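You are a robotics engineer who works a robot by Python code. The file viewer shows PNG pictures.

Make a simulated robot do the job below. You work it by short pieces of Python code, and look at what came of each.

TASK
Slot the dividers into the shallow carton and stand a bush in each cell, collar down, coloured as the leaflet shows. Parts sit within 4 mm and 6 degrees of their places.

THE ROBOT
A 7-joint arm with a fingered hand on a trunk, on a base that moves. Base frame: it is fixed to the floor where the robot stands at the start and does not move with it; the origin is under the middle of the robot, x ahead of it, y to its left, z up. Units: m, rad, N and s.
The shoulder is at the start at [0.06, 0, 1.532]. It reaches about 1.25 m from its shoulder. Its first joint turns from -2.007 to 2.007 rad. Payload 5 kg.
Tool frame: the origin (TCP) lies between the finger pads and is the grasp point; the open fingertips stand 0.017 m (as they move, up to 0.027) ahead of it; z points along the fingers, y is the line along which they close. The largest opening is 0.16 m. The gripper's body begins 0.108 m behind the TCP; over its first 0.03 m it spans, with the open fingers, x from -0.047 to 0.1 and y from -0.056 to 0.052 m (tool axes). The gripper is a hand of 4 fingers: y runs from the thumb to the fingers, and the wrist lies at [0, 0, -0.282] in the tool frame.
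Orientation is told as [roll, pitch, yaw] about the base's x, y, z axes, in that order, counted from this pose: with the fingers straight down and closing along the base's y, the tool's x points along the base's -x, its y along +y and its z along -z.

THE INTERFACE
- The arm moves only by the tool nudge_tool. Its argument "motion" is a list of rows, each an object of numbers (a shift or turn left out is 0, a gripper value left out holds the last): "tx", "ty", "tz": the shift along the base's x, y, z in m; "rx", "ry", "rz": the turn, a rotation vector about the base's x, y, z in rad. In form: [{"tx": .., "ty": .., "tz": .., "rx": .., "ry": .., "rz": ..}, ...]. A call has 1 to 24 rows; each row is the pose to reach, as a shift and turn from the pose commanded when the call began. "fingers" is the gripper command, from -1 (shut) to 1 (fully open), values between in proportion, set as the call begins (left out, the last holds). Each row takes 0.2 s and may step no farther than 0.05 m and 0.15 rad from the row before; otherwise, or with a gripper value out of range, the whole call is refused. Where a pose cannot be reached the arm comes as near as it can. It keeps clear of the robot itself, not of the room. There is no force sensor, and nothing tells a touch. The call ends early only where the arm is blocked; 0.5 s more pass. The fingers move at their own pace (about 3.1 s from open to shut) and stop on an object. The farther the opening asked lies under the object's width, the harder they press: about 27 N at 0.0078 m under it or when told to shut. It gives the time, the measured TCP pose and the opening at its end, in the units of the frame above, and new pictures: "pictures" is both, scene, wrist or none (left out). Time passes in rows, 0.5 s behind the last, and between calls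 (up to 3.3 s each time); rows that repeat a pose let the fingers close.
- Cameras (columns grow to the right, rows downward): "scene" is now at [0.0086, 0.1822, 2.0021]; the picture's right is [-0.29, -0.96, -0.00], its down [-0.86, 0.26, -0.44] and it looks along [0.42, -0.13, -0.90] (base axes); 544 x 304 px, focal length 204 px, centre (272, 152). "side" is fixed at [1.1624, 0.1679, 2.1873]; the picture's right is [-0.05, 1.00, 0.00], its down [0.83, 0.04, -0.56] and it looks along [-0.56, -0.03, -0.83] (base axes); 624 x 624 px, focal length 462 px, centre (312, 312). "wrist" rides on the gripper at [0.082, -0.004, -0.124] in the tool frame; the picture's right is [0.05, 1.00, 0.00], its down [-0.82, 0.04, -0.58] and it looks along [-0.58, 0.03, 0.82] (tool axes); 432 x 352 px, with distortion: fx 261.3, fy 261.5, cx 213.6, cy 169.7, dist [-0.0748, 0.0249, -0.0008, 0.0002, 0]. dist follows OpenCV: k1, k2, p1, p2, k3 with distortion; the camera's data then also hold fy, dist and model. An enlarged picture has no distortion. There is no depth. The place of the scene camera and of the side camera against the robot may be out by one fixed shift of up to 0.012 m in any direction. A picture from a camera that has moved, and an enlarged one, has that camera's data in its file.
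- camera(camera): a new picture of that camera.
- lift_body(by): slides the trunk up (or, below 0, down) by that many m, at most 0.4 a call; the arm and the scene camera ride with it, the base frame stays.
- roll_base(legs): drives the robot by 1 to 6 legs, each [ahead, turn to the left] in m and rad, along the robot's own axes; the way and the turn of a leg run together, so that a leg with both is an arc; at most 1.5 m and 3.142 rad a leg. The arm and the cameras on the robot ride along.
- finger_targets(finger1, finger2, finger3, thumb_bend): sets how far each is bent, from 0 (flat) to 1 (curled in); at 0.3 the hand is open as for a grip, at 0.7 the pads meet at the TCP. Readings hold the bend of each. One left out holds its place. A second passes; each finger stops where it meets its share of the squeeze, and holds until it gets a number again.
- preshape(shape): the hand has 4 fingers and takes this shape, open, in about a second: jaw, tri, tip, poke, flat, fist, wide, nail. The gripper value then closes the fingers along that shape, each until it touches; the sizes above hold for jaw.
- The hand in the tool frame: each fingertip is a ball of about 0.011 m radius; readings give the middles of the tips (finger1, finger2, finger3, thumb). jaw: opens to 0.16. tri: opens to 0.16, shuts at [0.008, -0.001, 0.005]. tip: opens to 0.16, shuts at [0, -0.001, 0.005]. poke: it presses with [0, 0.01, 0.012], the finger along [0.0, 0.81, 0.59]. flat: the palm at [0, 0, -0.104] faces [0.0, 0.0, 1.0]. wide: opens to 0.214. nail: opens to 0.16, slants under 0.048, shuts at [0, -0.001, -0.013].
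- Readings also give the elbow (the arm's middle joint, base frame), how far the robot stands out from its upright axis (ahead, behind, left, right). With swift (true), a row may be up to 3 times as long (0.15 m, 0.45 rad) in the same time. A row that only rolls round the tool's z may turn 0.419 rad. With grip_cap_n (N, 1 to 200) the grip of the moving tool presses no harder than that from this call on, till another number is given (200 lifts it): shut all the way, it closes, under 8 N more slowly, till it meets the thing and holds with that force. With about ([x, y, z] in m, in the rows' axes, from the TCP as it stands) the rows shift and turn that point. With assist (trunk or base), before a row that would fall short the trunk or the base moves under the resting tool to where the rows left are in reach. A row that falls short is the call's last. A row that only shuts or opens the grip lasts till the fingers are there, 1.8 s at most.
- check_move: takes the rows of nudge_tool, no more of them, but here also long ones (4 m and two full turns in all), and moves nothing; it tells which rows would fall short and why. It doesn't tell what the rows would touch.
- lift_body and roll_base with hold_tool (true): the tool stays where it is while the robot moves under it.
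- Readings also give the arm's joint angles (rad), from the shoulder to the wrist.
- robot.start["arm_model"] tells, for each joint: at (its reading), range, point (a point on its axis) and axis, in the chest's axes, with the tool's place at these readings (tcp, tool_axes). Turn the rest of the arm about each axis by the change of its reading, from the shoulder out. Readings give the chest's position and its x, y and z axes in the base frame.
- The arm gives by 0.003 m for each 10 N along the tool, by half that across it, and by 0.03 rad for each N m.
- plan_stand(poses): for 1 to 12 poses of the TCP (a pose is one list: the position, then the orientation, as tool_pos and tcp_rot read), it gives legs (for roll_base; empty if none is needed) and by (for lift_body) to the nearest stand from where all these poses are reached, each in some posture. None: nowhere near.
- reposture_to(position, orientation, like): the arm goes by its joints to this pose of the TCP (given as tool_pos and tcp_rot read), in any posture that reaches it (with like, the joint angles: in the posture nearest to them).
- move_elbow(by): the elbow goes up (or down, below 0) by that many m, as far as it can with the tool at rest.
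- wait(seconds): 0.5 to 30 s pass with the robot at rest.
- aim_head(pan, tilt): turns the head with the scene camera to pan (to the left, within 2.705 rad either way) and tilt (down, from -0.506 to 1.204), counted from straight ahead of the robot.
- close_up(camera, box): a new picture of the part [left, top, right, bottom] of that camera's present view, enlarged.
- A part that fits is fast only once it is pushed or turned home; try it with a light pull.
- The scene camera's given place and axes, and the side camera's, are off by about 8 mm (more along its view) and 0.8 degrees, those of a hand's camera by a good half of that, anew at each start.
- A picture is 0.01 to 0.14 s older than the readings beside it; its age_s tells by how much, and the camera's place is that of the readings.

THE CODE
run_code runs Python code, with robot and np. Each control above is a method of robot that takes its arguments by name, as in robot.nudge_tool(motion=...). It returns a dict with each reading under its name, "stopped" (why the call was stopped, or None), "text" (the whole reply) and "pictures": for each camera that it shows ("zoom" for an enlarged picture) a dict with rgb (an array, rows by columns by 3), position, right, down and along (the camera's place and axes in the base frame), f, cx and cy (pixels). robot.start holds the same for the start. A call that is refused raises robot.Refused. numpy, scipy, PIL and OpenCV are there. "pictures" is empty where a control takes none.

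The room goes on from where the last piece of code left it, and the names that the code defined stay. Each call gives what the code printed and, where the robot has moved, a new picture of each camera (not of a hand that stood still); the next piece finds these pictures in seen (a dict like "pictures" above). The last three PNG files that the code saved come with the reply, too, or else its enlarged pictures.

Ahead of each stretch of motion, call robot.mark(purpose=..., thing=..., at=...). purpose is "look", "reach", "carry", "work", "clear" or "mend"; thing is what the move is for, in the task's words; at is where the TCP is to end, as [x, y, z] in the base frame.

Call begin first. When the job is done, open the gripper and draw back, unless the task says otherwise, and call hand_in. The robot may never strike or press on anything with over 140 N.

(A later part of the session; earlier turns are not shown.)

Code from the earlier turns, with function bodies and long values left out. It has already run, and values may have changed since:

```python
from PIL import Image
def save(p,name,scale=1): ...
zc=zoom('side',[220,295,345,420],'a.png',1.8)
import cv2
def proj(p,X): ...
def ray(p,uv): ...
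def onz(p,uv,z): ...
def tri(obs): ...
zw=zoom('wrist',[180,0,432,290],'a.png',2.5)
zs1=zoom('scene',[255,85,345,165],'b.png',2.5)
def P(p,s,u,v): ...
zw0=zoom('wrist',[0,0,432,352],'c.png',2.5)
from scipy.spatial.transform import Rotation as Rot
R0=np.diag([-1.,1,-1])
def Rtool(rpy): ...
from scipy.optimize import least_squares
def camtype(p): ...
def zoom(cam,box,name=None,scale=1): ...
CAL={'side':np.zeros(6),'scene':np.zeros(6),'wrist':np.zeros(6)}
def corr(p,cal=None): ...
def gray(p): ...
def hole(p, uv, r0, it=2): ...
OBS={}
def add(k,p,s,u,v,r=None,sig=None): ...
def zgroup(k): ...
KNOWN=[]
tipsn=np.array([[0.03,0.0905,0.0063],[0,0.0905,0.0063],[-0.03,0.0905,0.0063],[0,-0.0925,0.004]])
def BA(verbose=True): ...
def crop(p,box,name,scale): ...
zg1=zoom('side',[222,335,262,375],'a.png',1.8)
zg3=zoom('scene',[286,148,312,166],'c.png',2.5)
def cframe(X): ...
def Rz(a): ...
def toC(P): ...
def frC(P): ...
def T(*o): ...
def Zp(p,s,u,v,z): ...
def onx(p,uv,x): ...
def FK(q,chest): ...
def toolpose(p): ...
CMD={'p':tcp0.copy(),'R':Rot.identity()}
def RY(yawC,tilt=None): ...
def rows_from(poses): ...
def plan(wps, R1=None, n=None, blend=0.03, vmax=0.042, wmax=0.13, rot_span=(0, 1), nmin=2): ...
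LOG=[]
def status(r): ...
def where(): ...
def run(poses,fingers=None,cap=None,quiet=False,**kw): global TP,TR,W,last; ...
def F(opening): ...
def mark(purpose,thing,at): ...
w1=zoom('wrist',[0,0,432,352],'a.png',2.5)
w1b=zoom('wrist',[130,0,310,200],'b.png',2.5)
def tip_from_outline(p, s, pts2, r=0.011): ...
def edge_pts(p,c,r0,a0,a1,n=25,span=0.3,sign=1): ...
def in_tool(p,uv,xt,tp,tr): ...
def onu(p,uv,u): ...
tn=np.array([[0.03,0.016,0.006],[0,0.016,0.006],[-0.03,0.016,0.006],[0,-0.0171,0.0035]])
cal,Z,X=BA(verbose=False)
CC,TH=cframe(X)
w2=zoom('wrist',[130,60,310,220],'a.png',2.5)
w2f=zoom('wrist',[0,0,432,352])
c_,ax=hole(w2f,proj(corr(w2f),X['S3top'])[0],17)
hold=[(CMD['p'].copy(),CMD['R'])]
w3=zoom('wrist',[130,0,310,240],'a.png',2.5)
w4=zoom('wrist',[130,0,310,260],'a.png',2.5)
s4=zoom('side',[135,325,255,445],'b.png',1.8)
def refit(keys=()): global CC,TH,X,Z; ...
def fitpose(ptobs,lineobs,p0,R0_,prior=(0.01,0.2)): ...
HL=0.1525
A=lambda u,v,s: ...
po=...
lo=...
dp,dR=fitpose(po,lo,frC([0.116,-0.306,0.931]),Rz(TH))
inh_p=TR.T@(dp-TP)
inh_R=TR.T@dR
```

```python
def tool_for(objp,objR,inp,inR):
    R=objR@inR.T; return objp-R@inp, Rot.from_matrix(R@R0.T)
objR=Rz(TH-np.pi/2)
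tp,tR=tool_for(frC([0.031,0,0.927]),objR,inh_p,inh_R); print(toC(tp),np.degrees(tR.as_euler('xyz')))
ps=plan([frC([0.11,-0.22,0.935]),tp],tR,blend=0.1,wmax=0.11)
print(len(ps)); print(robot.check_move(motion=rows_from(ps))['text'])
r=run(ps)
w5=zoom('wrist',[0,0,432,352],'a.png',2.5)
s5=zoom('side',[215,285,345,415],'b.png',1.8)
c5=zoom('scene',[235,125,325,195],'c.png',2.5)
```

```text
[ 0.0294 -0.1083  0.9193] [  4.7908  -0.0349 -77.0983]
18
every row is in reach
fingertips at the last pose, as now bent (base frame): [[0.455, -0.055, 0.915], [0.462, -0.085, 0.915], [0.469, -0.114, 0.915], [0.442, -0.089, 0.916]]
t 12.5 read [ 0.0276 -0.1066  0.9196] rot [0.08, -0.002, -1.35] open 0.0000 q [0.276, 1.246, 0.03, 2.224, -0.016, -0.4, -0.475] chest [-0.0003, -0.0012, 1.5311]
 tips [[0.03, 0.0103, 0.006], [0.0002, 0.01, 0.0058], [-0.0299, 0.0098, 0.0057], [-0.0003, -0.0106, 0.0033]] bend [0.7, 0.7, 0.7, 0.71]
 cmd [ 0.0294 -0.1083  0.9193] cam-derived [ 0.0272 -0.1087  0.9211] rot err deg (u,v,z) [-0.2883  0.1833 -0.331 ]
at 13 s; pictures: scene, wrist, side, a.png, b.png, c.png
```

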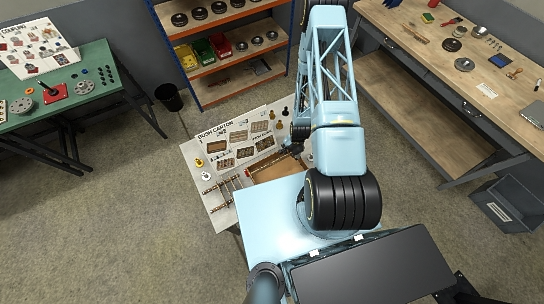

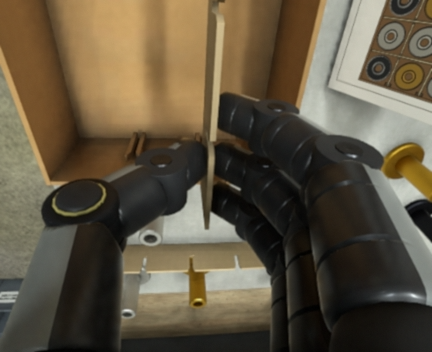

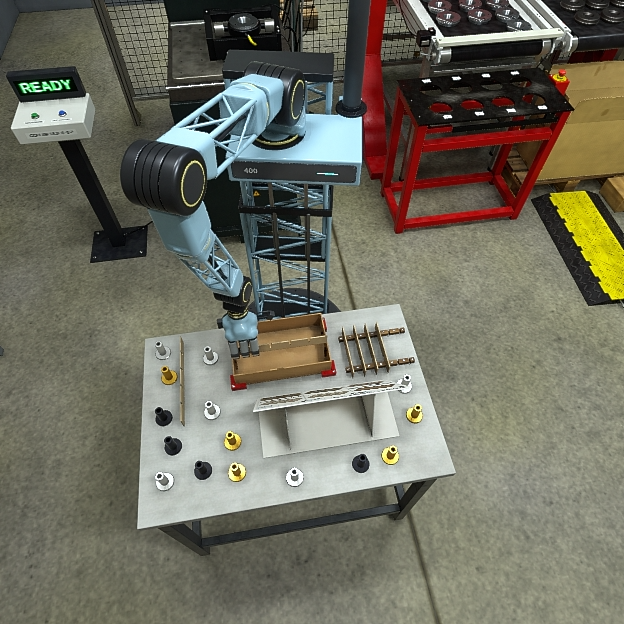

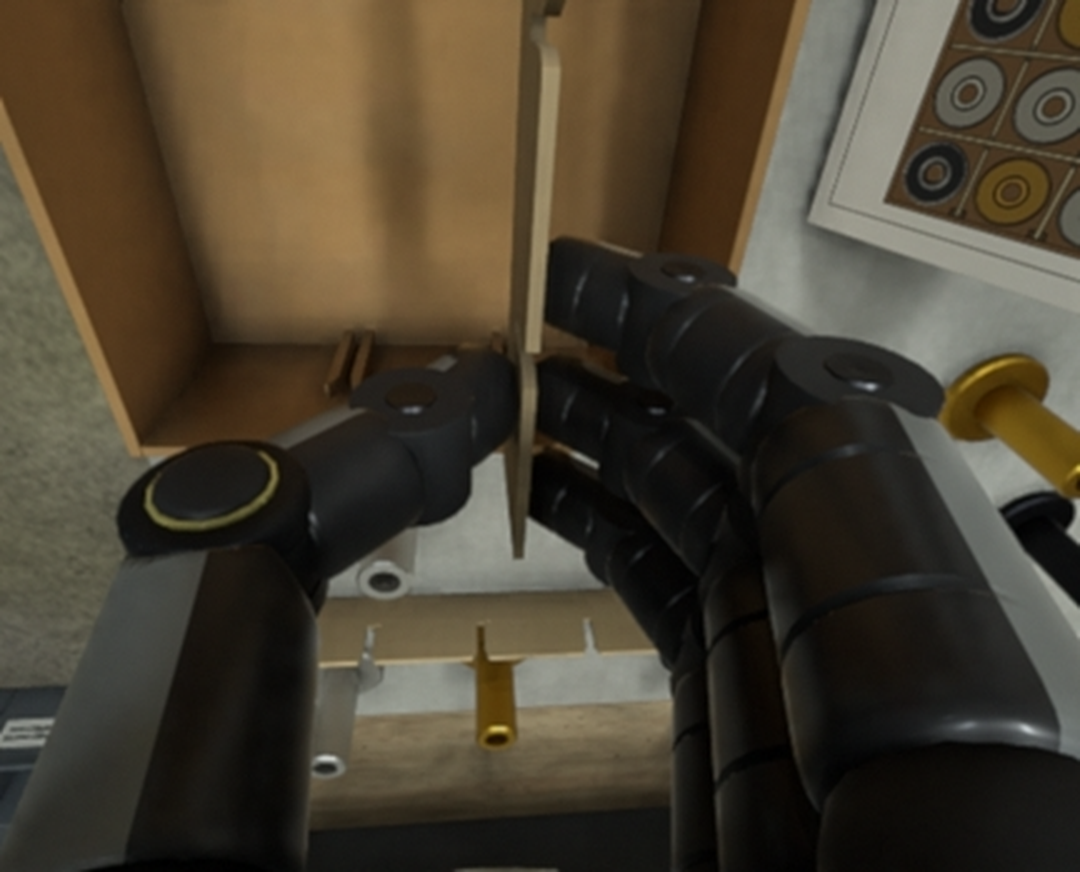

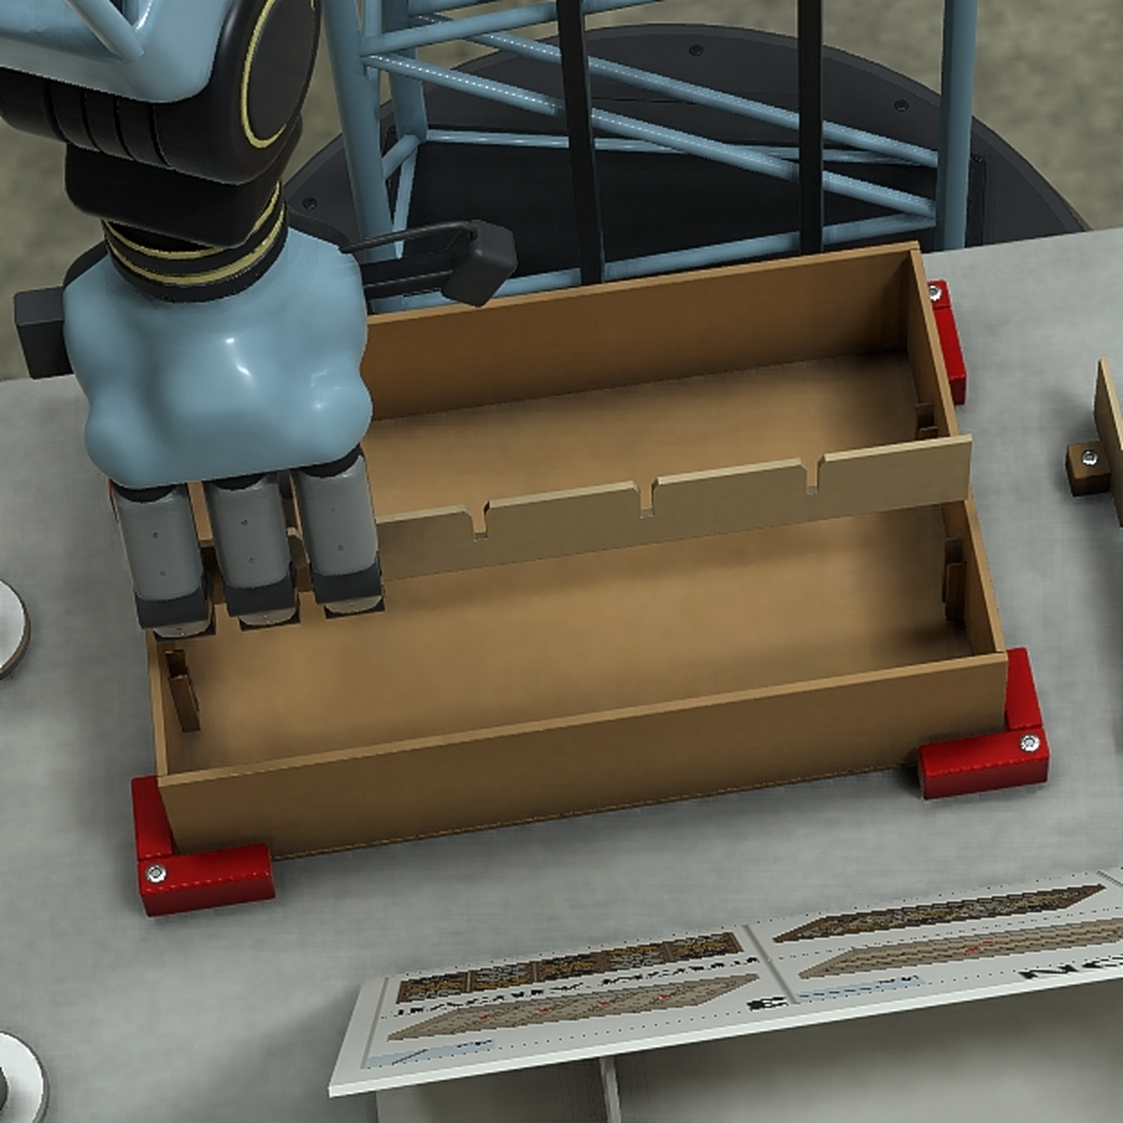

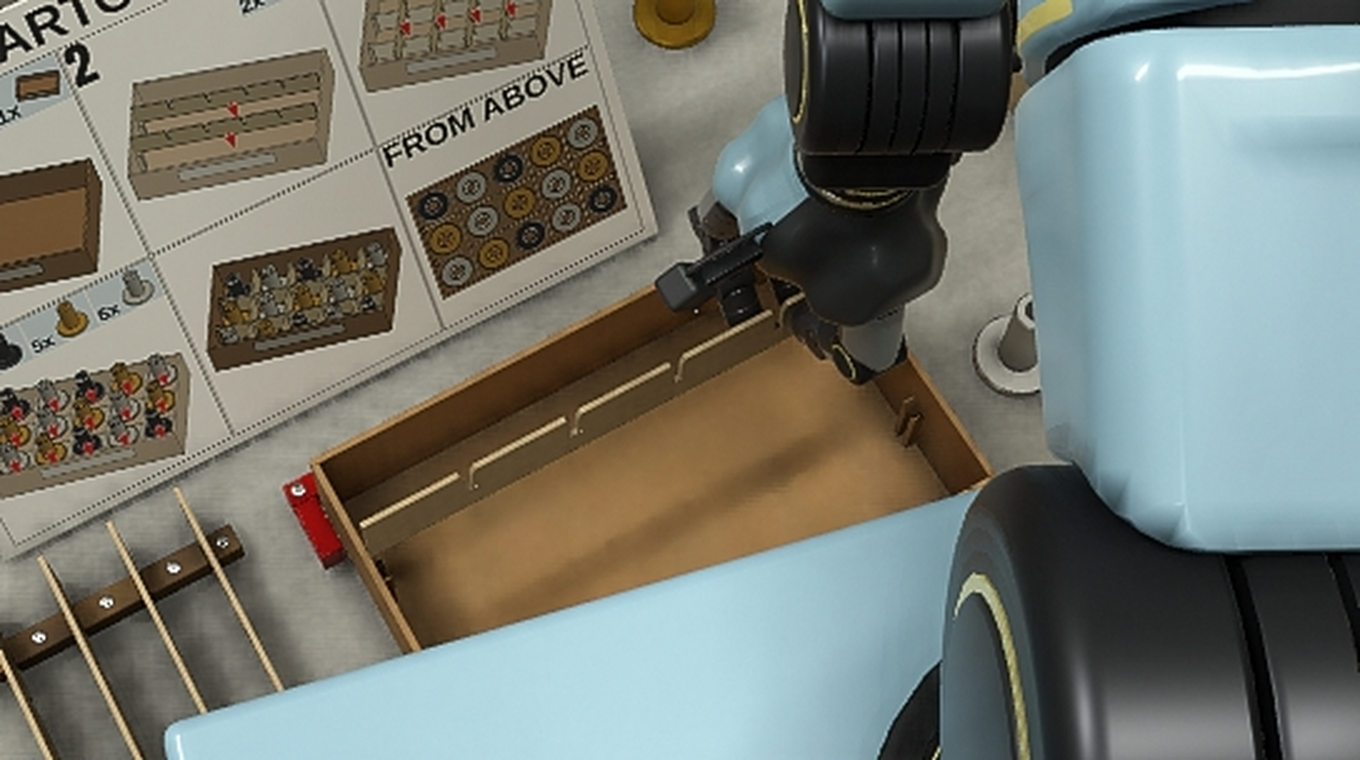

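```python
s5b=zoom('side',[290,318,342,370],'a.png',1.8)
c5b=zoom('scene',[238,158,274,184],'b.png',2.5)
w5b=zoom('wrist',[20,80,230,260],'c.png',2.5)
```

```text
at 13 s; pictures: a.png, b.png, c.png
```

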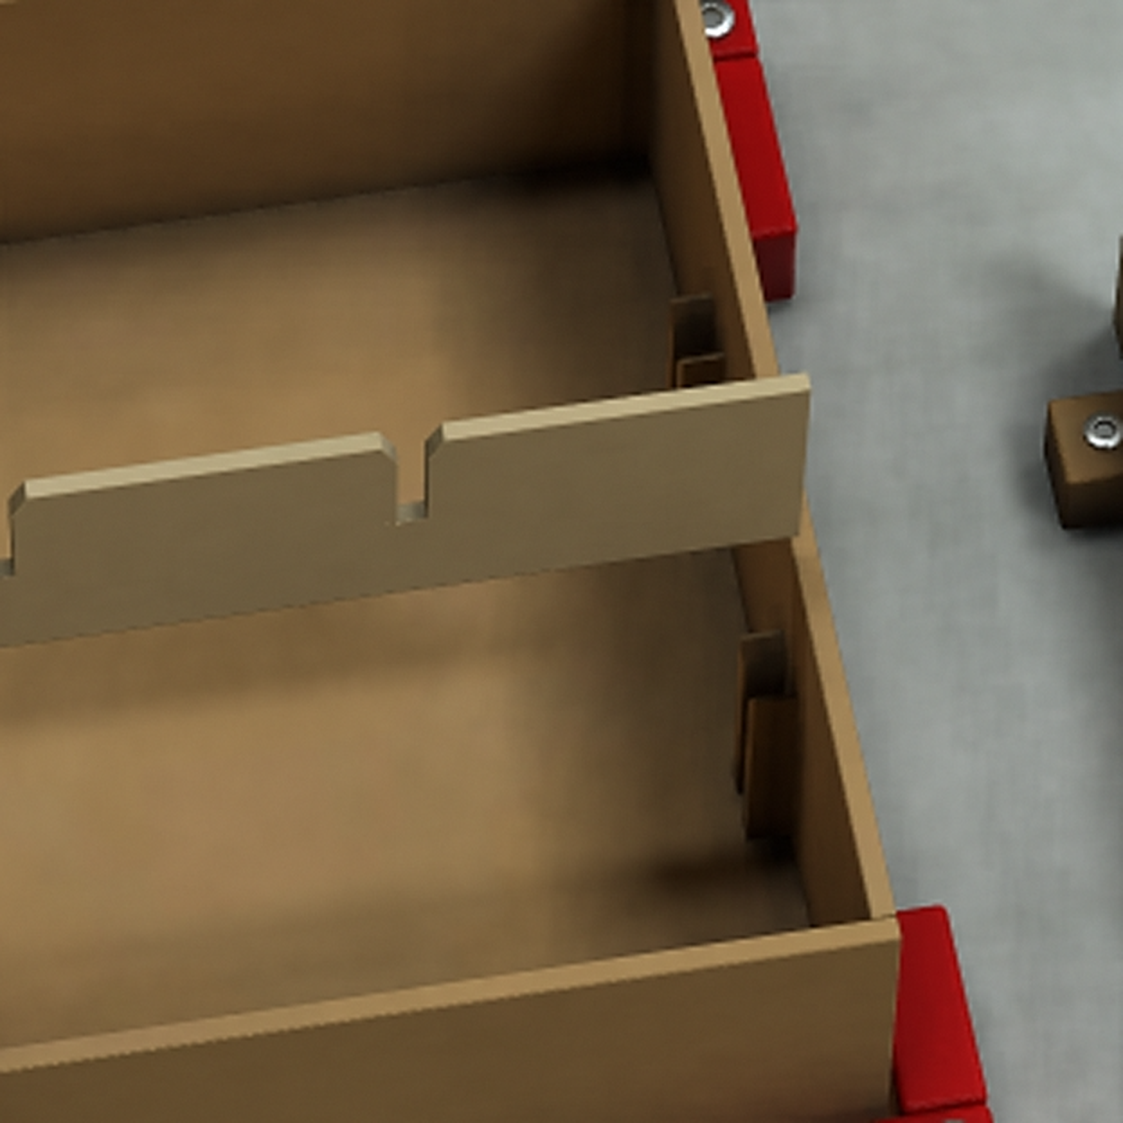

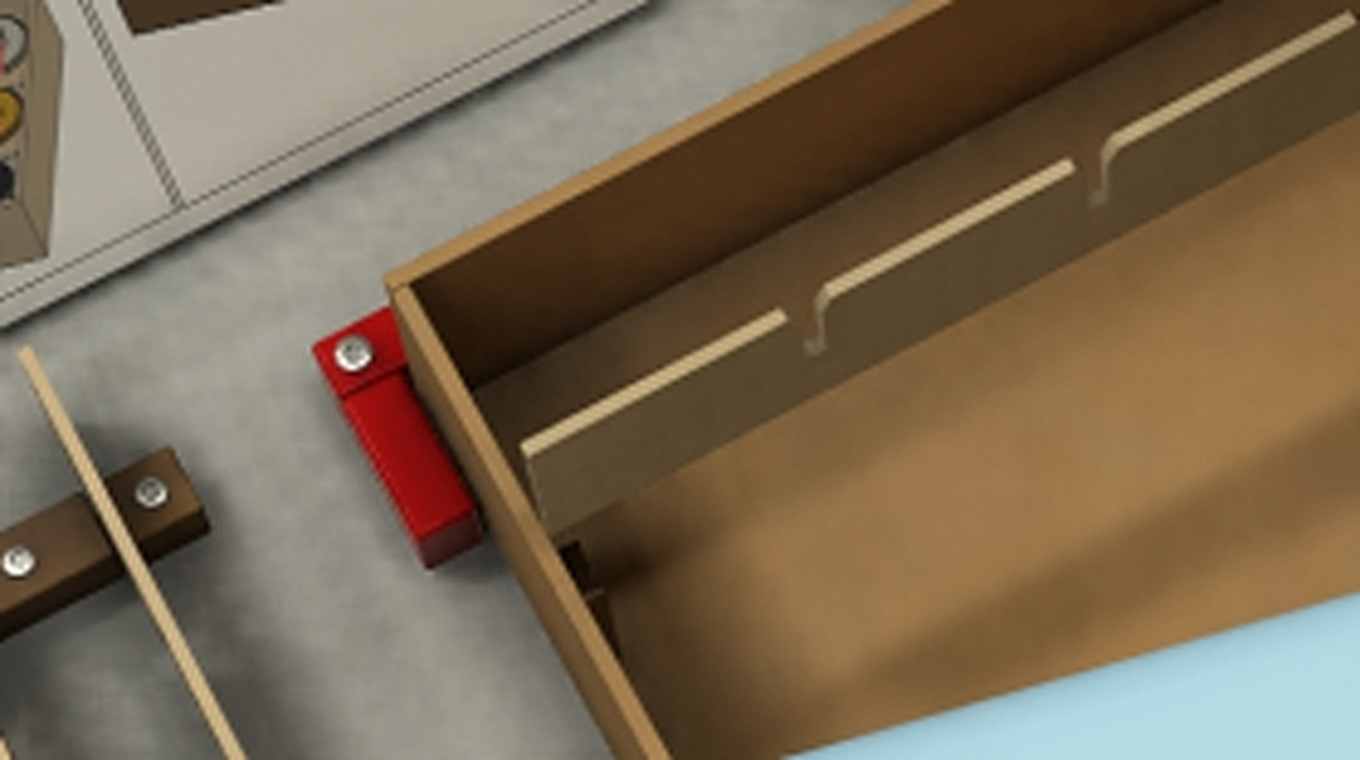

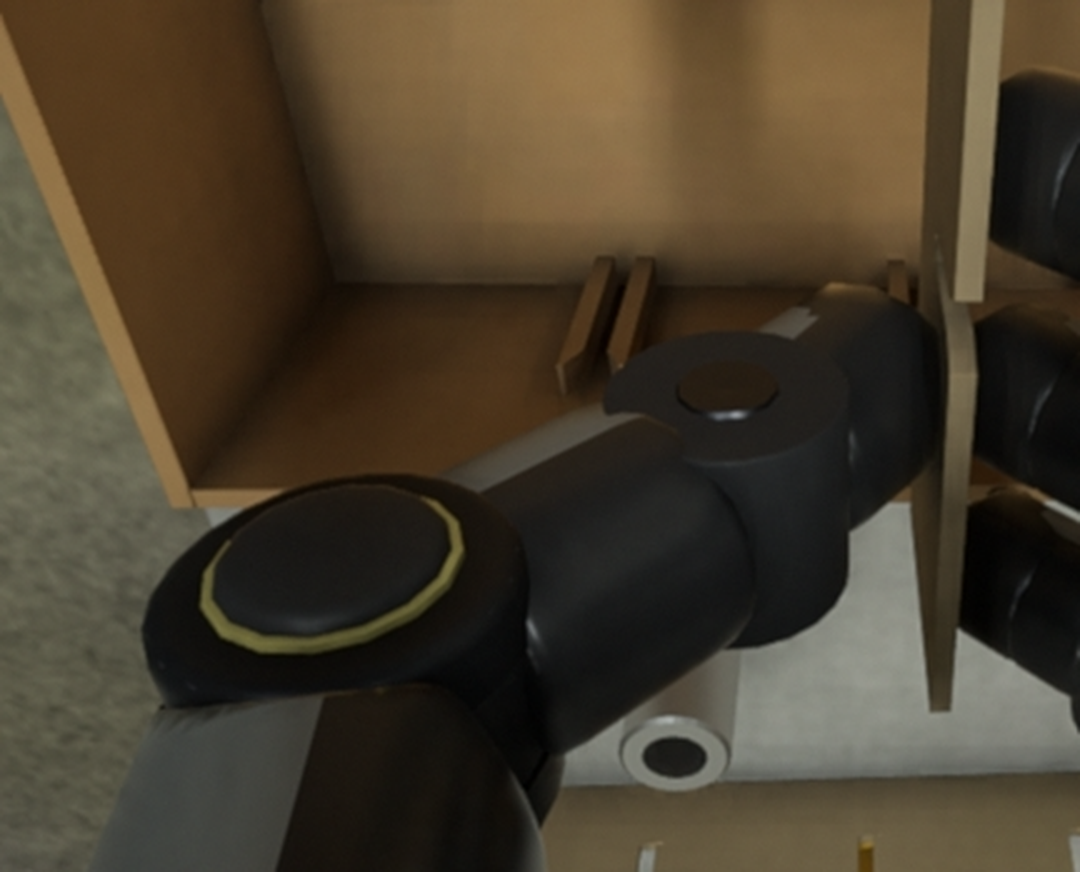

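```python
STOPS={}
def addstop(name,pics,r):
    p,R=toolpose(pics[0]); STOPS[name]=dict(p=p,R=R,rp=np.array(r['tool_pos']),rR=Rtool(r['tcp_rot']))
    for q in pics: q['stop']=name
addstop('s0',[zw,zw0],robot.start); addstop('s1',[w1,w1b],LOG[0][2]); addstop('s2',[w2,w2f],LOG[1][2]); addstop('s3',[w3],LOG[2][2]); addstop('s4',[w4],LOG[3][2]); addstop('s5',[w5,w5b],LOG[4][2])
NU={k:np.zeros(6) for k in STOPS}
def rv2m(v):
    t=np.sqrt(v@v); K=np.array([[0,-v[2],v[1]],[v[2],0,-v[0]],[-v[1],v[0],0]])
    return np.eye(3)+K+K@K/2 if t<1e-6 else np.eye(3)+np.sin(t)/t*K+(1-np.cos(t))/t/t*K@K
def corr(p,cal=None,nu=None):
    c=(cal or CAL)[p['cam']]
    if '_R' not in p:
        R=np.c_[p['right'],p['down'],p['along']]; U,_,Vt=np.linalg.svd(R); p['_R']=U@Vt
    R=p['_R']; q=dict(p); pos=p['position']+R@c[:3]; R2=R@rv2m(c[3:6])
    n=(nu or NU).get(p.get('stop'))
    if n is not None:
        D=rv2m(n[3:]); o=STOPS[p['stop']]['p']; pos=o+n[:3]+D@(pos-o); R2=D@R2
    q['position']=pos; q['right'],q['down'],q['along']=R2.T
    return q
def stoppose(k,nu=None):
    n=(nu or NU)[k]; return STOPS[k]['p']+n[:3],rv2m(n[3:])@STOPS[k]['R']
# carton model points: (su,du,sv,dv,level): u=su*hu+du, v=sv*hv+dv ; 'i' inner
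CP=dict(cx=CC[0],cy=CC[1],th=TH,hu=.0955,hv=.158,t=.0036,zr=.872,zf=.801,gp=.031)
def cpt(m,su,sv,inner,lev):
    t=m['t'] if inner else 0; u=su*(m['hu']-t); v=sv*(m['hv']-t); c,s=np.cos(m['th']),np.sin(m['th'])
    return np.array([m['cx']+c*u-s*v,m['cy']+s*u+c*v,m[lev]])
CO=[];CL=[]
def cobs(p,s,u,v,spec,sig=0.6): CO.append((p,np.array([u,v])/s,spec,sig))
def cline(p,s,u,v,a,b,sig=0.6): CL.append((p,np.array([u,v])/s,a,b,sig))
for k,sp in[('cFR',(1,-1,0,'zr')),('cFL',(1,1,0,'zr')),('cNR',(-1,-1,0,'zr')),('cNL',(-1,1,0,'zr'))]:
    for p,uv,s in OBS.pop(k): CO.append((p,uv,sp,0.8))
cobs(s5b,1.8,900,938,(1,1,0,'zr'),1); cobs(s5b,1.8,871,918,(1,1,1,'zr'),1); cobs(c5b,2.5,385,275,(1,1,0,'zr'),1); cobs(c5b,2.5,409,284,(1,1,1,'zr'),1)
cobs(zg1,1.8,347,1109,(1,-1,1,'zr'),1); cobs(zg1,1.8,324,61,(-1,-1,1,'zf'),1.5); cobs(zg3,2.5,346,85,(1,-1,1,'zf'),1.5)
cobs(w5b,2.5,171,507,(-1,-1,0,'zr'),.8); cobs(w5b,2.5,190,489,(-1,-1,1,'zr'),.8); cobs(w5b,2.5,335,283,(-1,-1,1,'zf'),1)
cline(w5b,2.5,0,96,(-1,-1,0,'zr'),(-1,1,0,'zr')); cline(w5b,2.5,0,10,(-1,-1,1,'zr'),(-1,1,1,'zr')); cline(w5b,2.5,900,502,(-1,-1,0,'zr'),(1,-1,0,'zr'))
cline(w5b,2.5,263,5,(-1,-1,1,'zf'),(-1,1,1,'zf'),1); cline(w5b,2.5,800,287,(-1,-1,1,'zf'),(1,-1,1,'zf'),1)
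cline(w5,2.5,810,2,(1,-1,0,'zr'),(1,1,0,'zr')); cline(w5,2.5,740,270,(1,-1,0,'zr'),(1,1,0,'zr')); cline(w5,2.5,795,2,(1,-1,1,'zr'),(1,1,1,'zr'))
add('S2top',w5b,2.5,674,757,sig=.8); add('S1top',w5,2.5,326,766); add('G1top',w5,2.5,496,737)
add('lfBR',w5,2.5,809,221); add('lfBR',zs1,2.5,470,581); add('lfBR',zc,1.8,331,928)
add('scrFL',c5b,2.5,353,353,sig=1); add('rackFR',c5b,2.5,150,493,sig=1)
TIPS=[(zw0,uv,t,4) for (_,uv,_,_),t in zip(KNOWN[:4],tipsn)]+[(w1b,uv,tn[i],1.5) for (_,uv,_,_),i in zip(KNOWN[-3:],(0,1,3))]
def BA():
    global Z,X,CC,TH
    keys=list(OBS); groups=sorted(set(map(zgroup,keys))); sk=list(STOPS); ck=list(CP)
    for k in sk: NU.setdefault(k,np.zeros(6))
    x0=[CAL['side'],CAL['scene'],CAL['wrist']]+[NU[k] for k in sk]+[[CP[k] for k in ck],[Z.get(g,.81) for g in groups]]
    for k in keys: p,uv,_=OBS[k][0]; x0.append(onz(corr(p),uv,Z.get(zgroup(k),.81))[:2])
    x0=np.concatenate(x0); i1=18+6*len(sk); i2=i1+len(ck); i3=i2+len(groups)
    def un(x):
        Zz=dict(zip(groups,x[i2:i3])); xy=x[i3:].reshape(-1,2)
        return {'side':x[:6],'scene':x[6:12],'wrist':x[12:18]},dict(zip(sk,x[18:i1].reshape(-1,6))),dict(zip(ck,x[i1:i2])),Zz,{k:np.array([xy[i,0],xy[i,1],Zz[zgroup(k)]]) for i,k in enumerate(keys)}
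    def pj(q,Xp):
        d=Xp-q['position']; z=d@q['along']; return np.array([q['cx']+q['f']*(d@q['right'])/z,q['cy']+q['f']*(d@q['down'])/z])
    def res(x,lab=None):
        cal,nu,m,Zz,Xx=un(x); r=[]; cache={}
        def C(p):
            if id(p) not in cache: cache[id(p)]=corr(p,cal,nu)
            return cache[id(p)]
        def put(n,v):
            r.append(v)
            if lab is not None: lab.append((n,v))
        for k in keys:
            for p,uv,s in OBS[k]: put((k,p['cam'],p.get('stop')),(pj(C(p),Xx[k])-uv)/s)
        for p,uv,sp,s in CO: put((sp,p['cam'],p.get('stop')),(pj(C(p),cpt(m,*sp))-uv)/s)
        for p,uv,a,b,s in CL:
            q=C(p); n=np.cross(cpt(m,*a)-q['position'],cpt(m,*b)-q['position']); put((a,b,p.get('stop')),np.array([q['f']*(n@ray(q,uv))/np.linalg.norm(n)/s]))
        for p,uv,t,s in TIPS:
            o,R=stoppose(p['stop'],nu); put(('tip',p['stop']),(pj(C(p),o+R@t)-uv)/s)
        for c in('side','scene'): put(c,cal[c]/[.009,.009,.015,.01,.01,.01])
        put('wr',cal['wrist']/[.004,.004,.006,.006,.006,.006])
        for k in sk:
            o,R=stoppose(k,nu); D=R@STOPS[k]['rR'].T
            put(k,np.r_[nu[k][:3]/.0007,nu[k][3:]/.002,(o-STOPS[k]['rp'])/.0007,np.array([D[2,1],D[0,2],D[1,0]])/.002])
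        put('gp',np.array([(m['gp']-.031)/.001]))
        return np.concatenate(r)
    s=least_squares(res,x0,loss='soft_l1',f_scale=2,x_scale=0.01,max_nfev=25)
    cal,nu,m,Z,X=un(s.x); CAL.update(cal); NU.update(nu); CP.update(m); CC=np.array([m['cx'],m['cy'],m['zr']]); TH=m['th']
    sd=np.sqrt(np.diag(np.linalg.inv(s.jac.T@s.jac)))
    print('cost',round(s.cost,1),cal); print({k:round(float(v),4) for k,v in m.items()},'deg',np.degrees(TH),'sd',sd[i1:i2]); print({k:round(float(v),4) for k,v in Z.items()})
    lab=[]; res(s.x,lab); print('big:',[(n,np.round(v,1).tolist()) for n,v in lab if np.abs(v).max()>2])
import time; t0=time.time(); BA(); print(time.time()-t0)
po=[(w5b,A(940,711,2.5),(HL,0,0),1),(w5b,A(968,301,2.5),(HL-.0642,0,0),1),(w5,A(551,67,2.5),(HL-.1171,0,0),1),
    (s5b,A(809,390,1.8),(-HL,.0015,0),1),(s5b,A(799,535,1.8),(-HL,.0015,-.045),1),(s5b,A(443,439,1.8),(-HL+.0552,.0015,0),1),(s5b,A(28,498,1.8),(-HL+.1171,.0015,0),1),
    (c5b,A(523,449,2.5),(-HL,0,0),1),(c5b,A(784,316,2.5),(-HL+.0552,0,0),1),(c5b,A(1072,165,2.5),(-HL+.1171,0,0),1)]
lo=[(w5b,A(932,5,2.5),(0.03,-.0015,-.045),(0.12,-.0015,-.045),1),(w5b,A(913,520,2.5),(HL,-.0015,-.045),(HL,-.0015,0),1),(s5,A(390,580,1.8),(0.03,.0015,-.045),(0.12,.0015,-.045),1)]
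dp,dR=fitpose(po,lo,frC([0.031,0,0.927]),Rz(TH-np.pi/2))
print(toC(dp),np.degrees(Rot.from_matrix(dR@Rz(TH-np.pi/2).T).as_rotvec())@Rz(TH))
for L in[(HL,0,0),(HL,0,-.045),(-HL,0,0),(-HL,0,-.045)]: print(L,toC(dp+dR@L))
o,R=stoppose('s5'); print('tool',toC(o),'cmd',toC(CMD['p']),R.T@(dp-o),np.degrees(Rot.from_matrix(R0.T@R.T@dR).as_rotvec()))
print('guide',[Zp(w5b,2.5,*uv,CP['zf']) for uv in[(596,257),(614,257),(636,258),(654,258),(888,260),(905,260)]])
print('guide left',T((s5b,1.8,749,699),(c5b,2.5,582,540)),T((s5b,1.8,742,636),(c5b,2.5,607,590)))
```

```text
cost 50.3 {'side': array([-0.0068, -0.0023,  0.0023,  0.0025, -0.0005, -0.0049]), 'scene': array([ 0.0088,  0.0052,  0.0197, -0.0083,  0.0076, -0.0012]), 'wrist': array([ 0.0025, -0.0024, -0.0009, -0.0036,  0.008 , -0.0032])}
{'cx': 0.4006, 'cy': 0.0117, 'th': 0.2226, 'hu': 0.0947, 'hv': 0.157, 't': 0.0038, 'zr': 0.8759, 'zf': 0.8051, 'gp': 0.031} deg 12.751517681404996 sd [0.0007 0.0008 0.0024 0.0003 0.0004 0.0002 0.0011 0.0013 0.001 ]
{'bush': 0.8655, 'div': 0.8438, 'lf': 1.0647, 'lfBR': 0.8069, 'rack': 0.8165, 'scr': 0.823, 'tab': 0.7988}
big: [('s5', [0.2, 2.1, -1.7, 0.9, 0.2, 0.7, 0.4, -0.8, 0.4, -0.8, -0.4, -0.0])]
6.832536220550537
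res [ 0.8  0.2  0.4  0.7  0.4  0.1  2.2 -1.1  2.   1.1 -0.1  0.5 -1.9  0.3  0.5  1.4  1.1 -0.4  1.  -0.3 -1.4 -0.8  1. ]
[0.0292 0.0016 0.9293] [-0.0159  1.2787 -0.0389]
(0.1525, 0, 0) [ 0.0291 -0.1509  0.9294]
(0.1525, 0, -0.045) [ 0.0281 -0.1509  0.8844]
(-0.1525, 0, 0) [0.0293 0.1541 0.9293]
(-0.1525, 0, -0.045) [0.0283 0.1541 0.8843]
tool [ 0.0274 -0.1077  0.9199] cmd [ 0.0291 -0.1087  0.9193] [ 0.1092  0.0024 -0.0097] [-5.8875  0.2047  0.0572]
guide [array([-0.0367, -0.1469,  0.8051]), array([-0.033 , -0.1468,  0.8051]), array([-0.0284, -0.147 ,  0.8051]), array([-0.0247, -0.1469,  0.8051]), array([ 0.0252, -0.1467,  0.8051]), array([ 0.0289, -0.1466,  0.8051])]
guide left (array([0.0362, 0.1456, 0.8482]), array([0., 0.])) (array([0.0247, 0.1463, 0.8478]), array([0.0003, 0.0003]))
at 13 s; pictures: none, as the robot has not moved
```

```python
print(toC(X['L2near']),toC(X['L2far']),toC(X['L1near']),toC(X['L1far']))
HL=(np.linalg.norm(X['L2far']-X['L2near'])+np.linalg.norm(X['L1far']-X['L1near']))/4; DH=Z['div']-Z['tab']; print(HL,DH)
print('left top',T((s5b,1.8,808,382),(c5b,2.5,523,449)),'n1',T((s5b,1.8,442,431),(c5b,2.5,784,316)),T((s5b,1.8,380,440),(c5b,2.5,826,294)),'n2',T((s5b,1.8,27,490),(c5b,2.5,1072,165)))
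PV=0.0614
n_lo=lambda i: (i-1.5)*PV-0.0049
n_hi=lambda i: (i-1.5)*PV+0.0049
po=[(w5b,A(940,711,2.5),(HL,0,0),1),(w5b,A(968,301,2.5),(n_lo(3),0,0),1),(w5,A(551,67,2.5),(n_hi(2),0,0),1),
    (s5b,A(809,390,1.8),(-HL,.0015,0),1),(s5b,A(799,535,1.8),(-HL,.0015,-DH),1),(s5b,A(443,439,1.8),(n_lo(0),.0015,0),1),(s5b,A(28,498,1.8),(n_lo(1),.0015,0),1),
    (c5b,A(523,449,2.5),(-HL,0,0),1),(c5b,A(784,316,2.5),(n_lo(0),0,0),1),(c5b,A(1072,165,2.5),(n_lo(1),0,0),1)]
lo=[(w5b,A(932,5,2.5),(0.03,-.0015,-DH),(0.12,-.0015,-DH),1),(w5b,A(913,520,2.5),(HL,-.0015,-DH),(HL,-.0015,0),1),(s5,A(390,580,1.8),(0.03,.0015,-DH),(0.12,.0015,-DH),1)]
dp,dR=fitpose(po,lo,frC([0.031,0,0.927]),Rz(TH-np.pi/2))
print(toC(dp),np.degrees(Rot.from_matrix(dR@Rz(TH-np.pi/2).T).as_rotvec())@Rz(TH))
for L in[(HL,0,0),(HL,0,-DH),(-HL,0,0),(-HL,0,-DH)]: print(L,toC(dp+dR@L))
print('wall inner',CP['hv']-CP['t'],CP['hu']-CP['t'])
```

```text
[-0.0377 -0.3052  0.8438] [ 0.2658 -0.3047  0.8438] [-0.0993 -0.327   0.8438] [ 0.2046 -0.327   0.8438]
0.15184908568129196 0.04508158201747148
left top (array([0.0298, 0.1538, 0.9295]), array([0.0003, 0.0003])) n1 (array([0.0293, 0.0993, 0.9293]), array([0.0002, 0.0002])) (array([0.0293, 0.0902, 0.9291]), array([0.0004, 0.0004])) n2 (array([0.0293, 0.0375, 0.9293]), array([0., 0.]))
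res [ 0.7  0.8  0.8 -2.   0.6  0.3  0.8 -1.   0.3  1.5 -0.3  0.  -0.3 -0.9  1.1  0.3  1.1 -1.1  0.2 -0.5 -1.2 -0.8  0.5]
[0.0292 0.0018 0.93  ] [-0.1397  1.2265 -0.1017]
(np.float64(0.15184908568129196), 0, 0) [ 0.0289 -0.15    0.9304]
(np.float64(0.15184908568129196), 0, np.float64(-0.04508158201747148)) [ 0.028  -0.1501  0.8853]
(np.float64(-0.15184908568129196), 0, 0) [0.0295 0.1537 0.9297]
(np.float64(-0.15184908568129196), 0, np.float64(-0.04508158201747148)) [0.0285 0.1536 0.8846]
wall inner 0.15320254909264272 0.09089241610501536
at 13 s; pictures: none, as the robot has not moved
```

```python
def correct(dp,dR,gp,gR):
    # commanded pose that takes the held part from (dp,dR) to (gp,gR)
    D=gR@dR.T; return gp+D@(CMD['p']-dp), Rot.from_matrix(D)*CMD['R']
def best_tool():
    p=(TP+np.array(last['tool_pos']))/2; R=(Rot.from_matrix([TR,Rtool(last['tcp_rot'])]).mean()).as_matrix(); return p,R
o,R=stoppose('s5'); inh_p=R.T@(dp-o); inh_R=R.T@dR
gR=Rz(TH-np.pi/2)
tp,tR=correct(dp,dR,frC([0.0307,0,0.9245]),gR)
r=run(plan([tp],tR,n=3))
def panel(items,name,h=560):
    ims=[]
    for p,pts_,segs in items:
        s=h/p['rgb'].shape[0]; im=cv2.resize(p['rgb'],None,fx=s,fy=s,interpolation=cv2.INTER_CUBIC); q=corr(p)
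        for Xp in pts_:
            u,v=proj(q,Xp)[0]*s-.5
            if abs(u)<5000 and abs(v)<5000: cv2.circle(im,(int(u*16),int(v*16)),24,(255,0,255),-1,cv2.LINE_AA,4)
        for a,b in segs:
            (u,v),(u2,v2)=proj(q,[a,b])*s-.5; cv2.line(im,(int(u*16),int(v*16)),(int(u2*16),int(v2*16)),(0,255,255),1,cv2.LINE_AA,4)
        ims.append(im[:h])
    Image.fromarray(np.hstack(ims)).save(name)
def zat(cam,Xp,half,aspect=1):
    p=dict(robot.start['pictures'][cam]) if cam=='side' else dict(robot.camera(camera=cam)['pictures'][cam]); p['cam']=cam
    u,v=proj(corr(p),Xp)[0]; H,Wd=p['rgb'].shape[:2]
    return zoom(cam,[max(0,u-half*aspect),max(0,v-half),min(Wd,u+half*aspect),min(H,v+half)])
o,R=best_tool(); dp=o+R@inh_p; dR=R@inh_R
for L in[(HL,0,0),(HL,0,-DH),(-HL,0,0),(-HL,0,-DH)]: print(toC(dp+dR@L))
s6=zoom('side',[290,318,342,370],'a.png',1.8)
c6=zoom('scene',[238,158,274,184],'b.png',2.5)
```

```text
t 13.3 read [ 0.0301 -0.1094  0.9145] rot [0.101, 0.003, -1.34] open 0.0000 q [0.3, 1.26, 0.038, 2.217, -0.042, -0.421, -0.482] chest [-0.0002, -0.0012, 1.5311]
 tips [[0.03, 0.0103, 0.006], [0.0002, 0.01, 0.0058], [-0.0299, 0.0098, 0.0057], [-0.0003, -0.0106, 0.0033]] bend [0.7, 0.7, 0.7, 0.71]
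 cmd [ 0.031  -0.1105  0.9135] cam-derived [ 0.0295 -0.111   0.9151] rot err deg (u,v,z) [0.0612 0.2535 0.0406]
[ 0.0315 -0.1526  0.9251]
[ 0.0314 -0.1524  0.88  ]
[0.0294 0.1511 0.9264]
[0.0294 0.1513 0.8813]
at 13 s; pictures: scene, wrist, side, a.png, b.png
```

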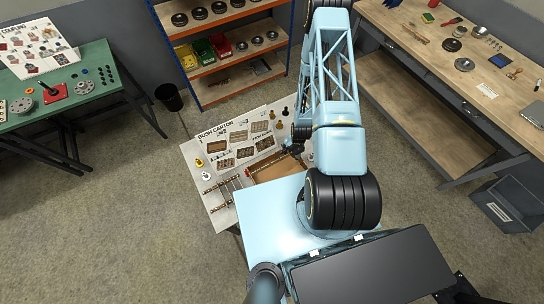

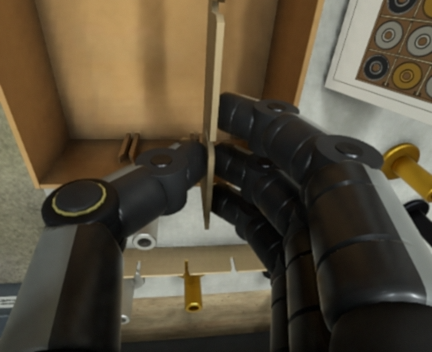

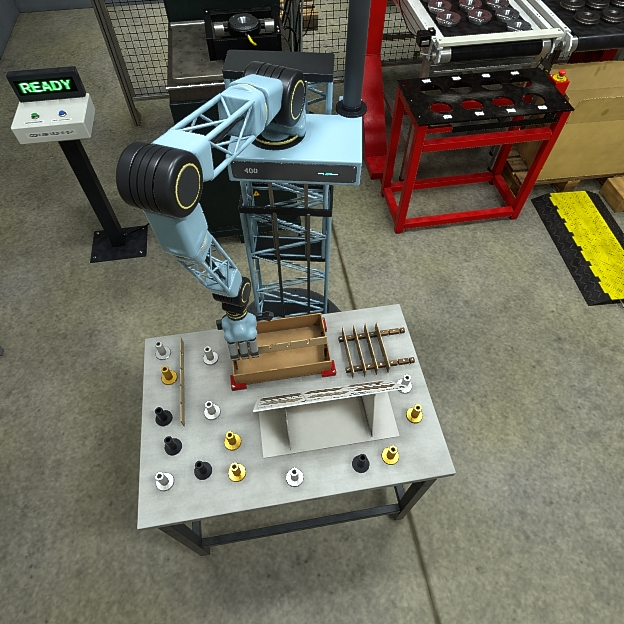

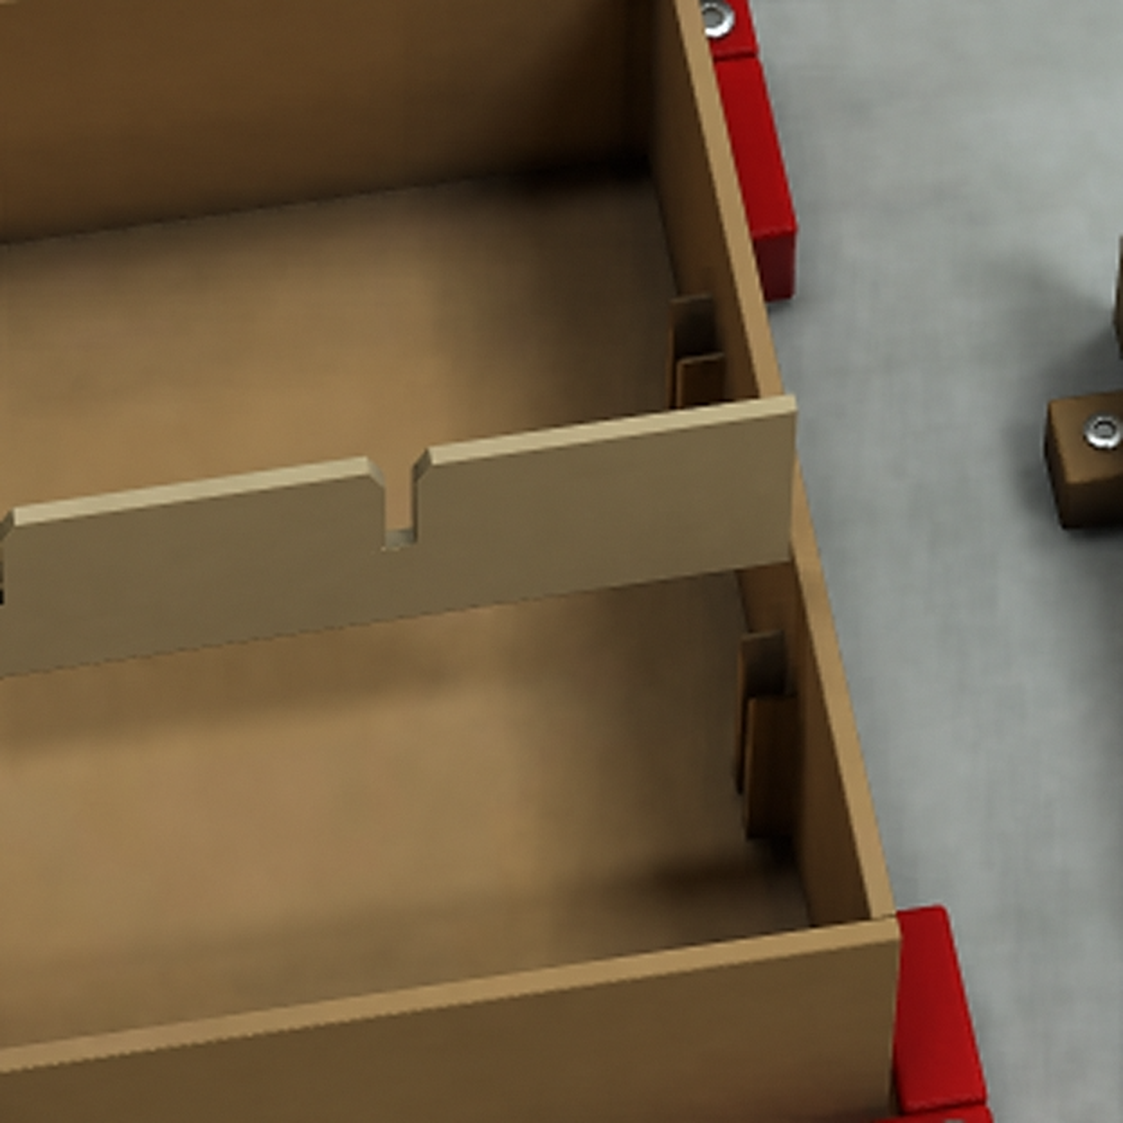

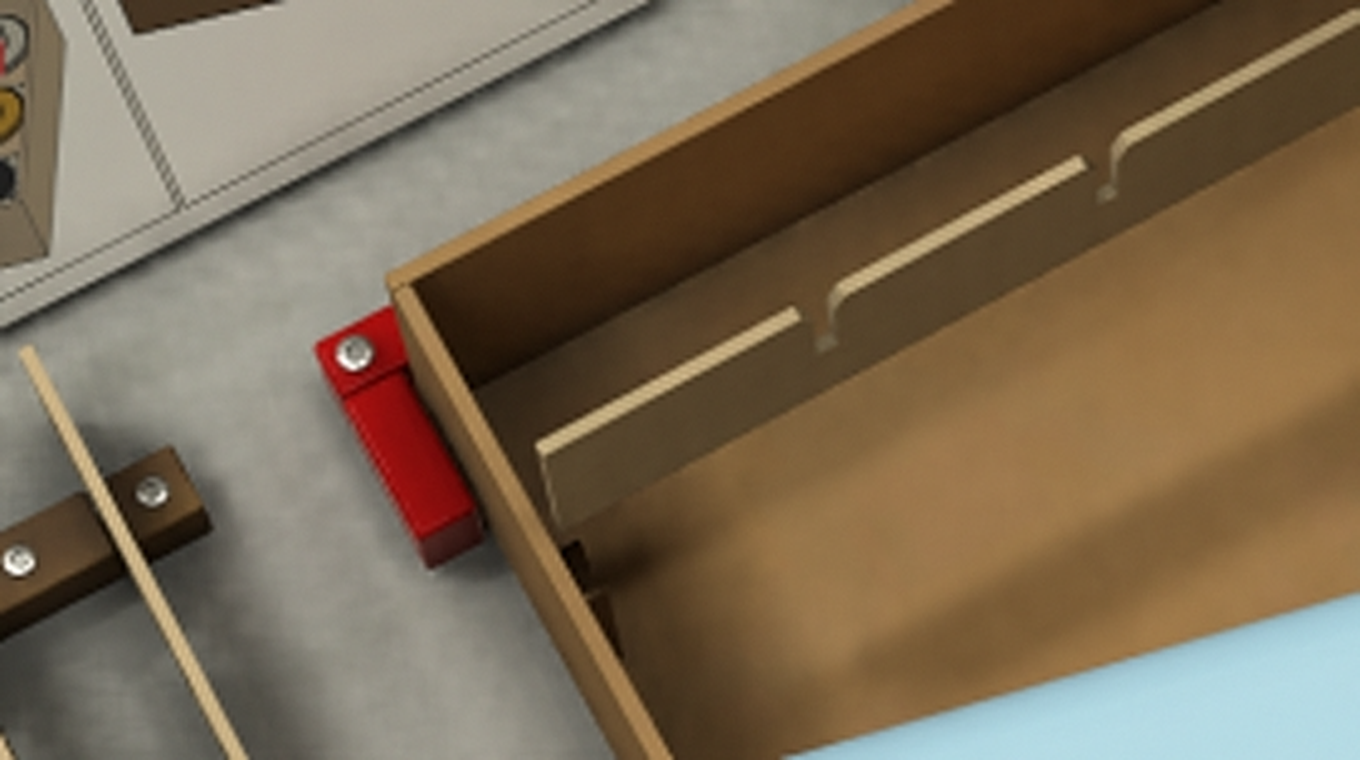

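```python
e,_=T((s6,1.8,795,403),(c6,2.5,539,448)); print(e,_)
dv=float(np.clip(HL-e[1],-0.001,0.001)); print(dv)
tp=CMD['p']+Rz(TH)@[0.0002,dv,0]
r=run(plan([tp+[0,0,-0.001],tp+[0,0,-0.029]],Rot.from_euler('z',np.radians(-0.2))*CMD['R'],n=6,blend=0.001))
s7=zoom('side',[290,318,342,370])
c7=zoom('scene',[240,162,268,184])
w7=zoom('wrist',[130,60,300,260])
o,R=best_tool(); dp=o+R@inh_p; dR=R@inh_R
ends=[dp+dR@L for L in[(HL,0,0),(HL,0,-DH),(-HL,0,0),(-HL,0,-DH)]]; print(toC(ends))
panel([(s7,ends,[]),(c7,ends,[]),(w7,ends,[])],'a.png',h=620)
```

```text
[0.0303 0.1513 0.925 ] [0.0003 0.0003]
0.0005047186413823512
t 14.9 read [ 0.0306 -0.1081  0.8844] rot [0.102, 0.004, -1.349] open 0.0000 q [0.297, 1.323, 0.037, 2.168, -0.038, -0.436, -0.475] chest [-0.0004, -0.0011, 1.5312]
 tips [[0.03, 0.0103, 0.006], [0.0002, 0.01, 0.0058], [-0.0299, 0.0098, 0.0057], [-0.0003, -0.0106, 0.0033]] bend [0.7, 0.7, 0.7, 0.71]
 cmd [ 0.0312 -0.11    0.8845] cam-derived [ 0.0305 -0.1098  0.8857] rot err deg (u,v,z) [-0.0727  0.0974 -0.1421]
[[ 0.0319 -0.1514  0.8954]
 [ 0.032  -0.1512  0.8503]
 [ 0.0323  0.1523  0.8965]
 [ 0.0323  0.1525  0.8514]]
at 15 s; pictures: scene, wrist, side
```

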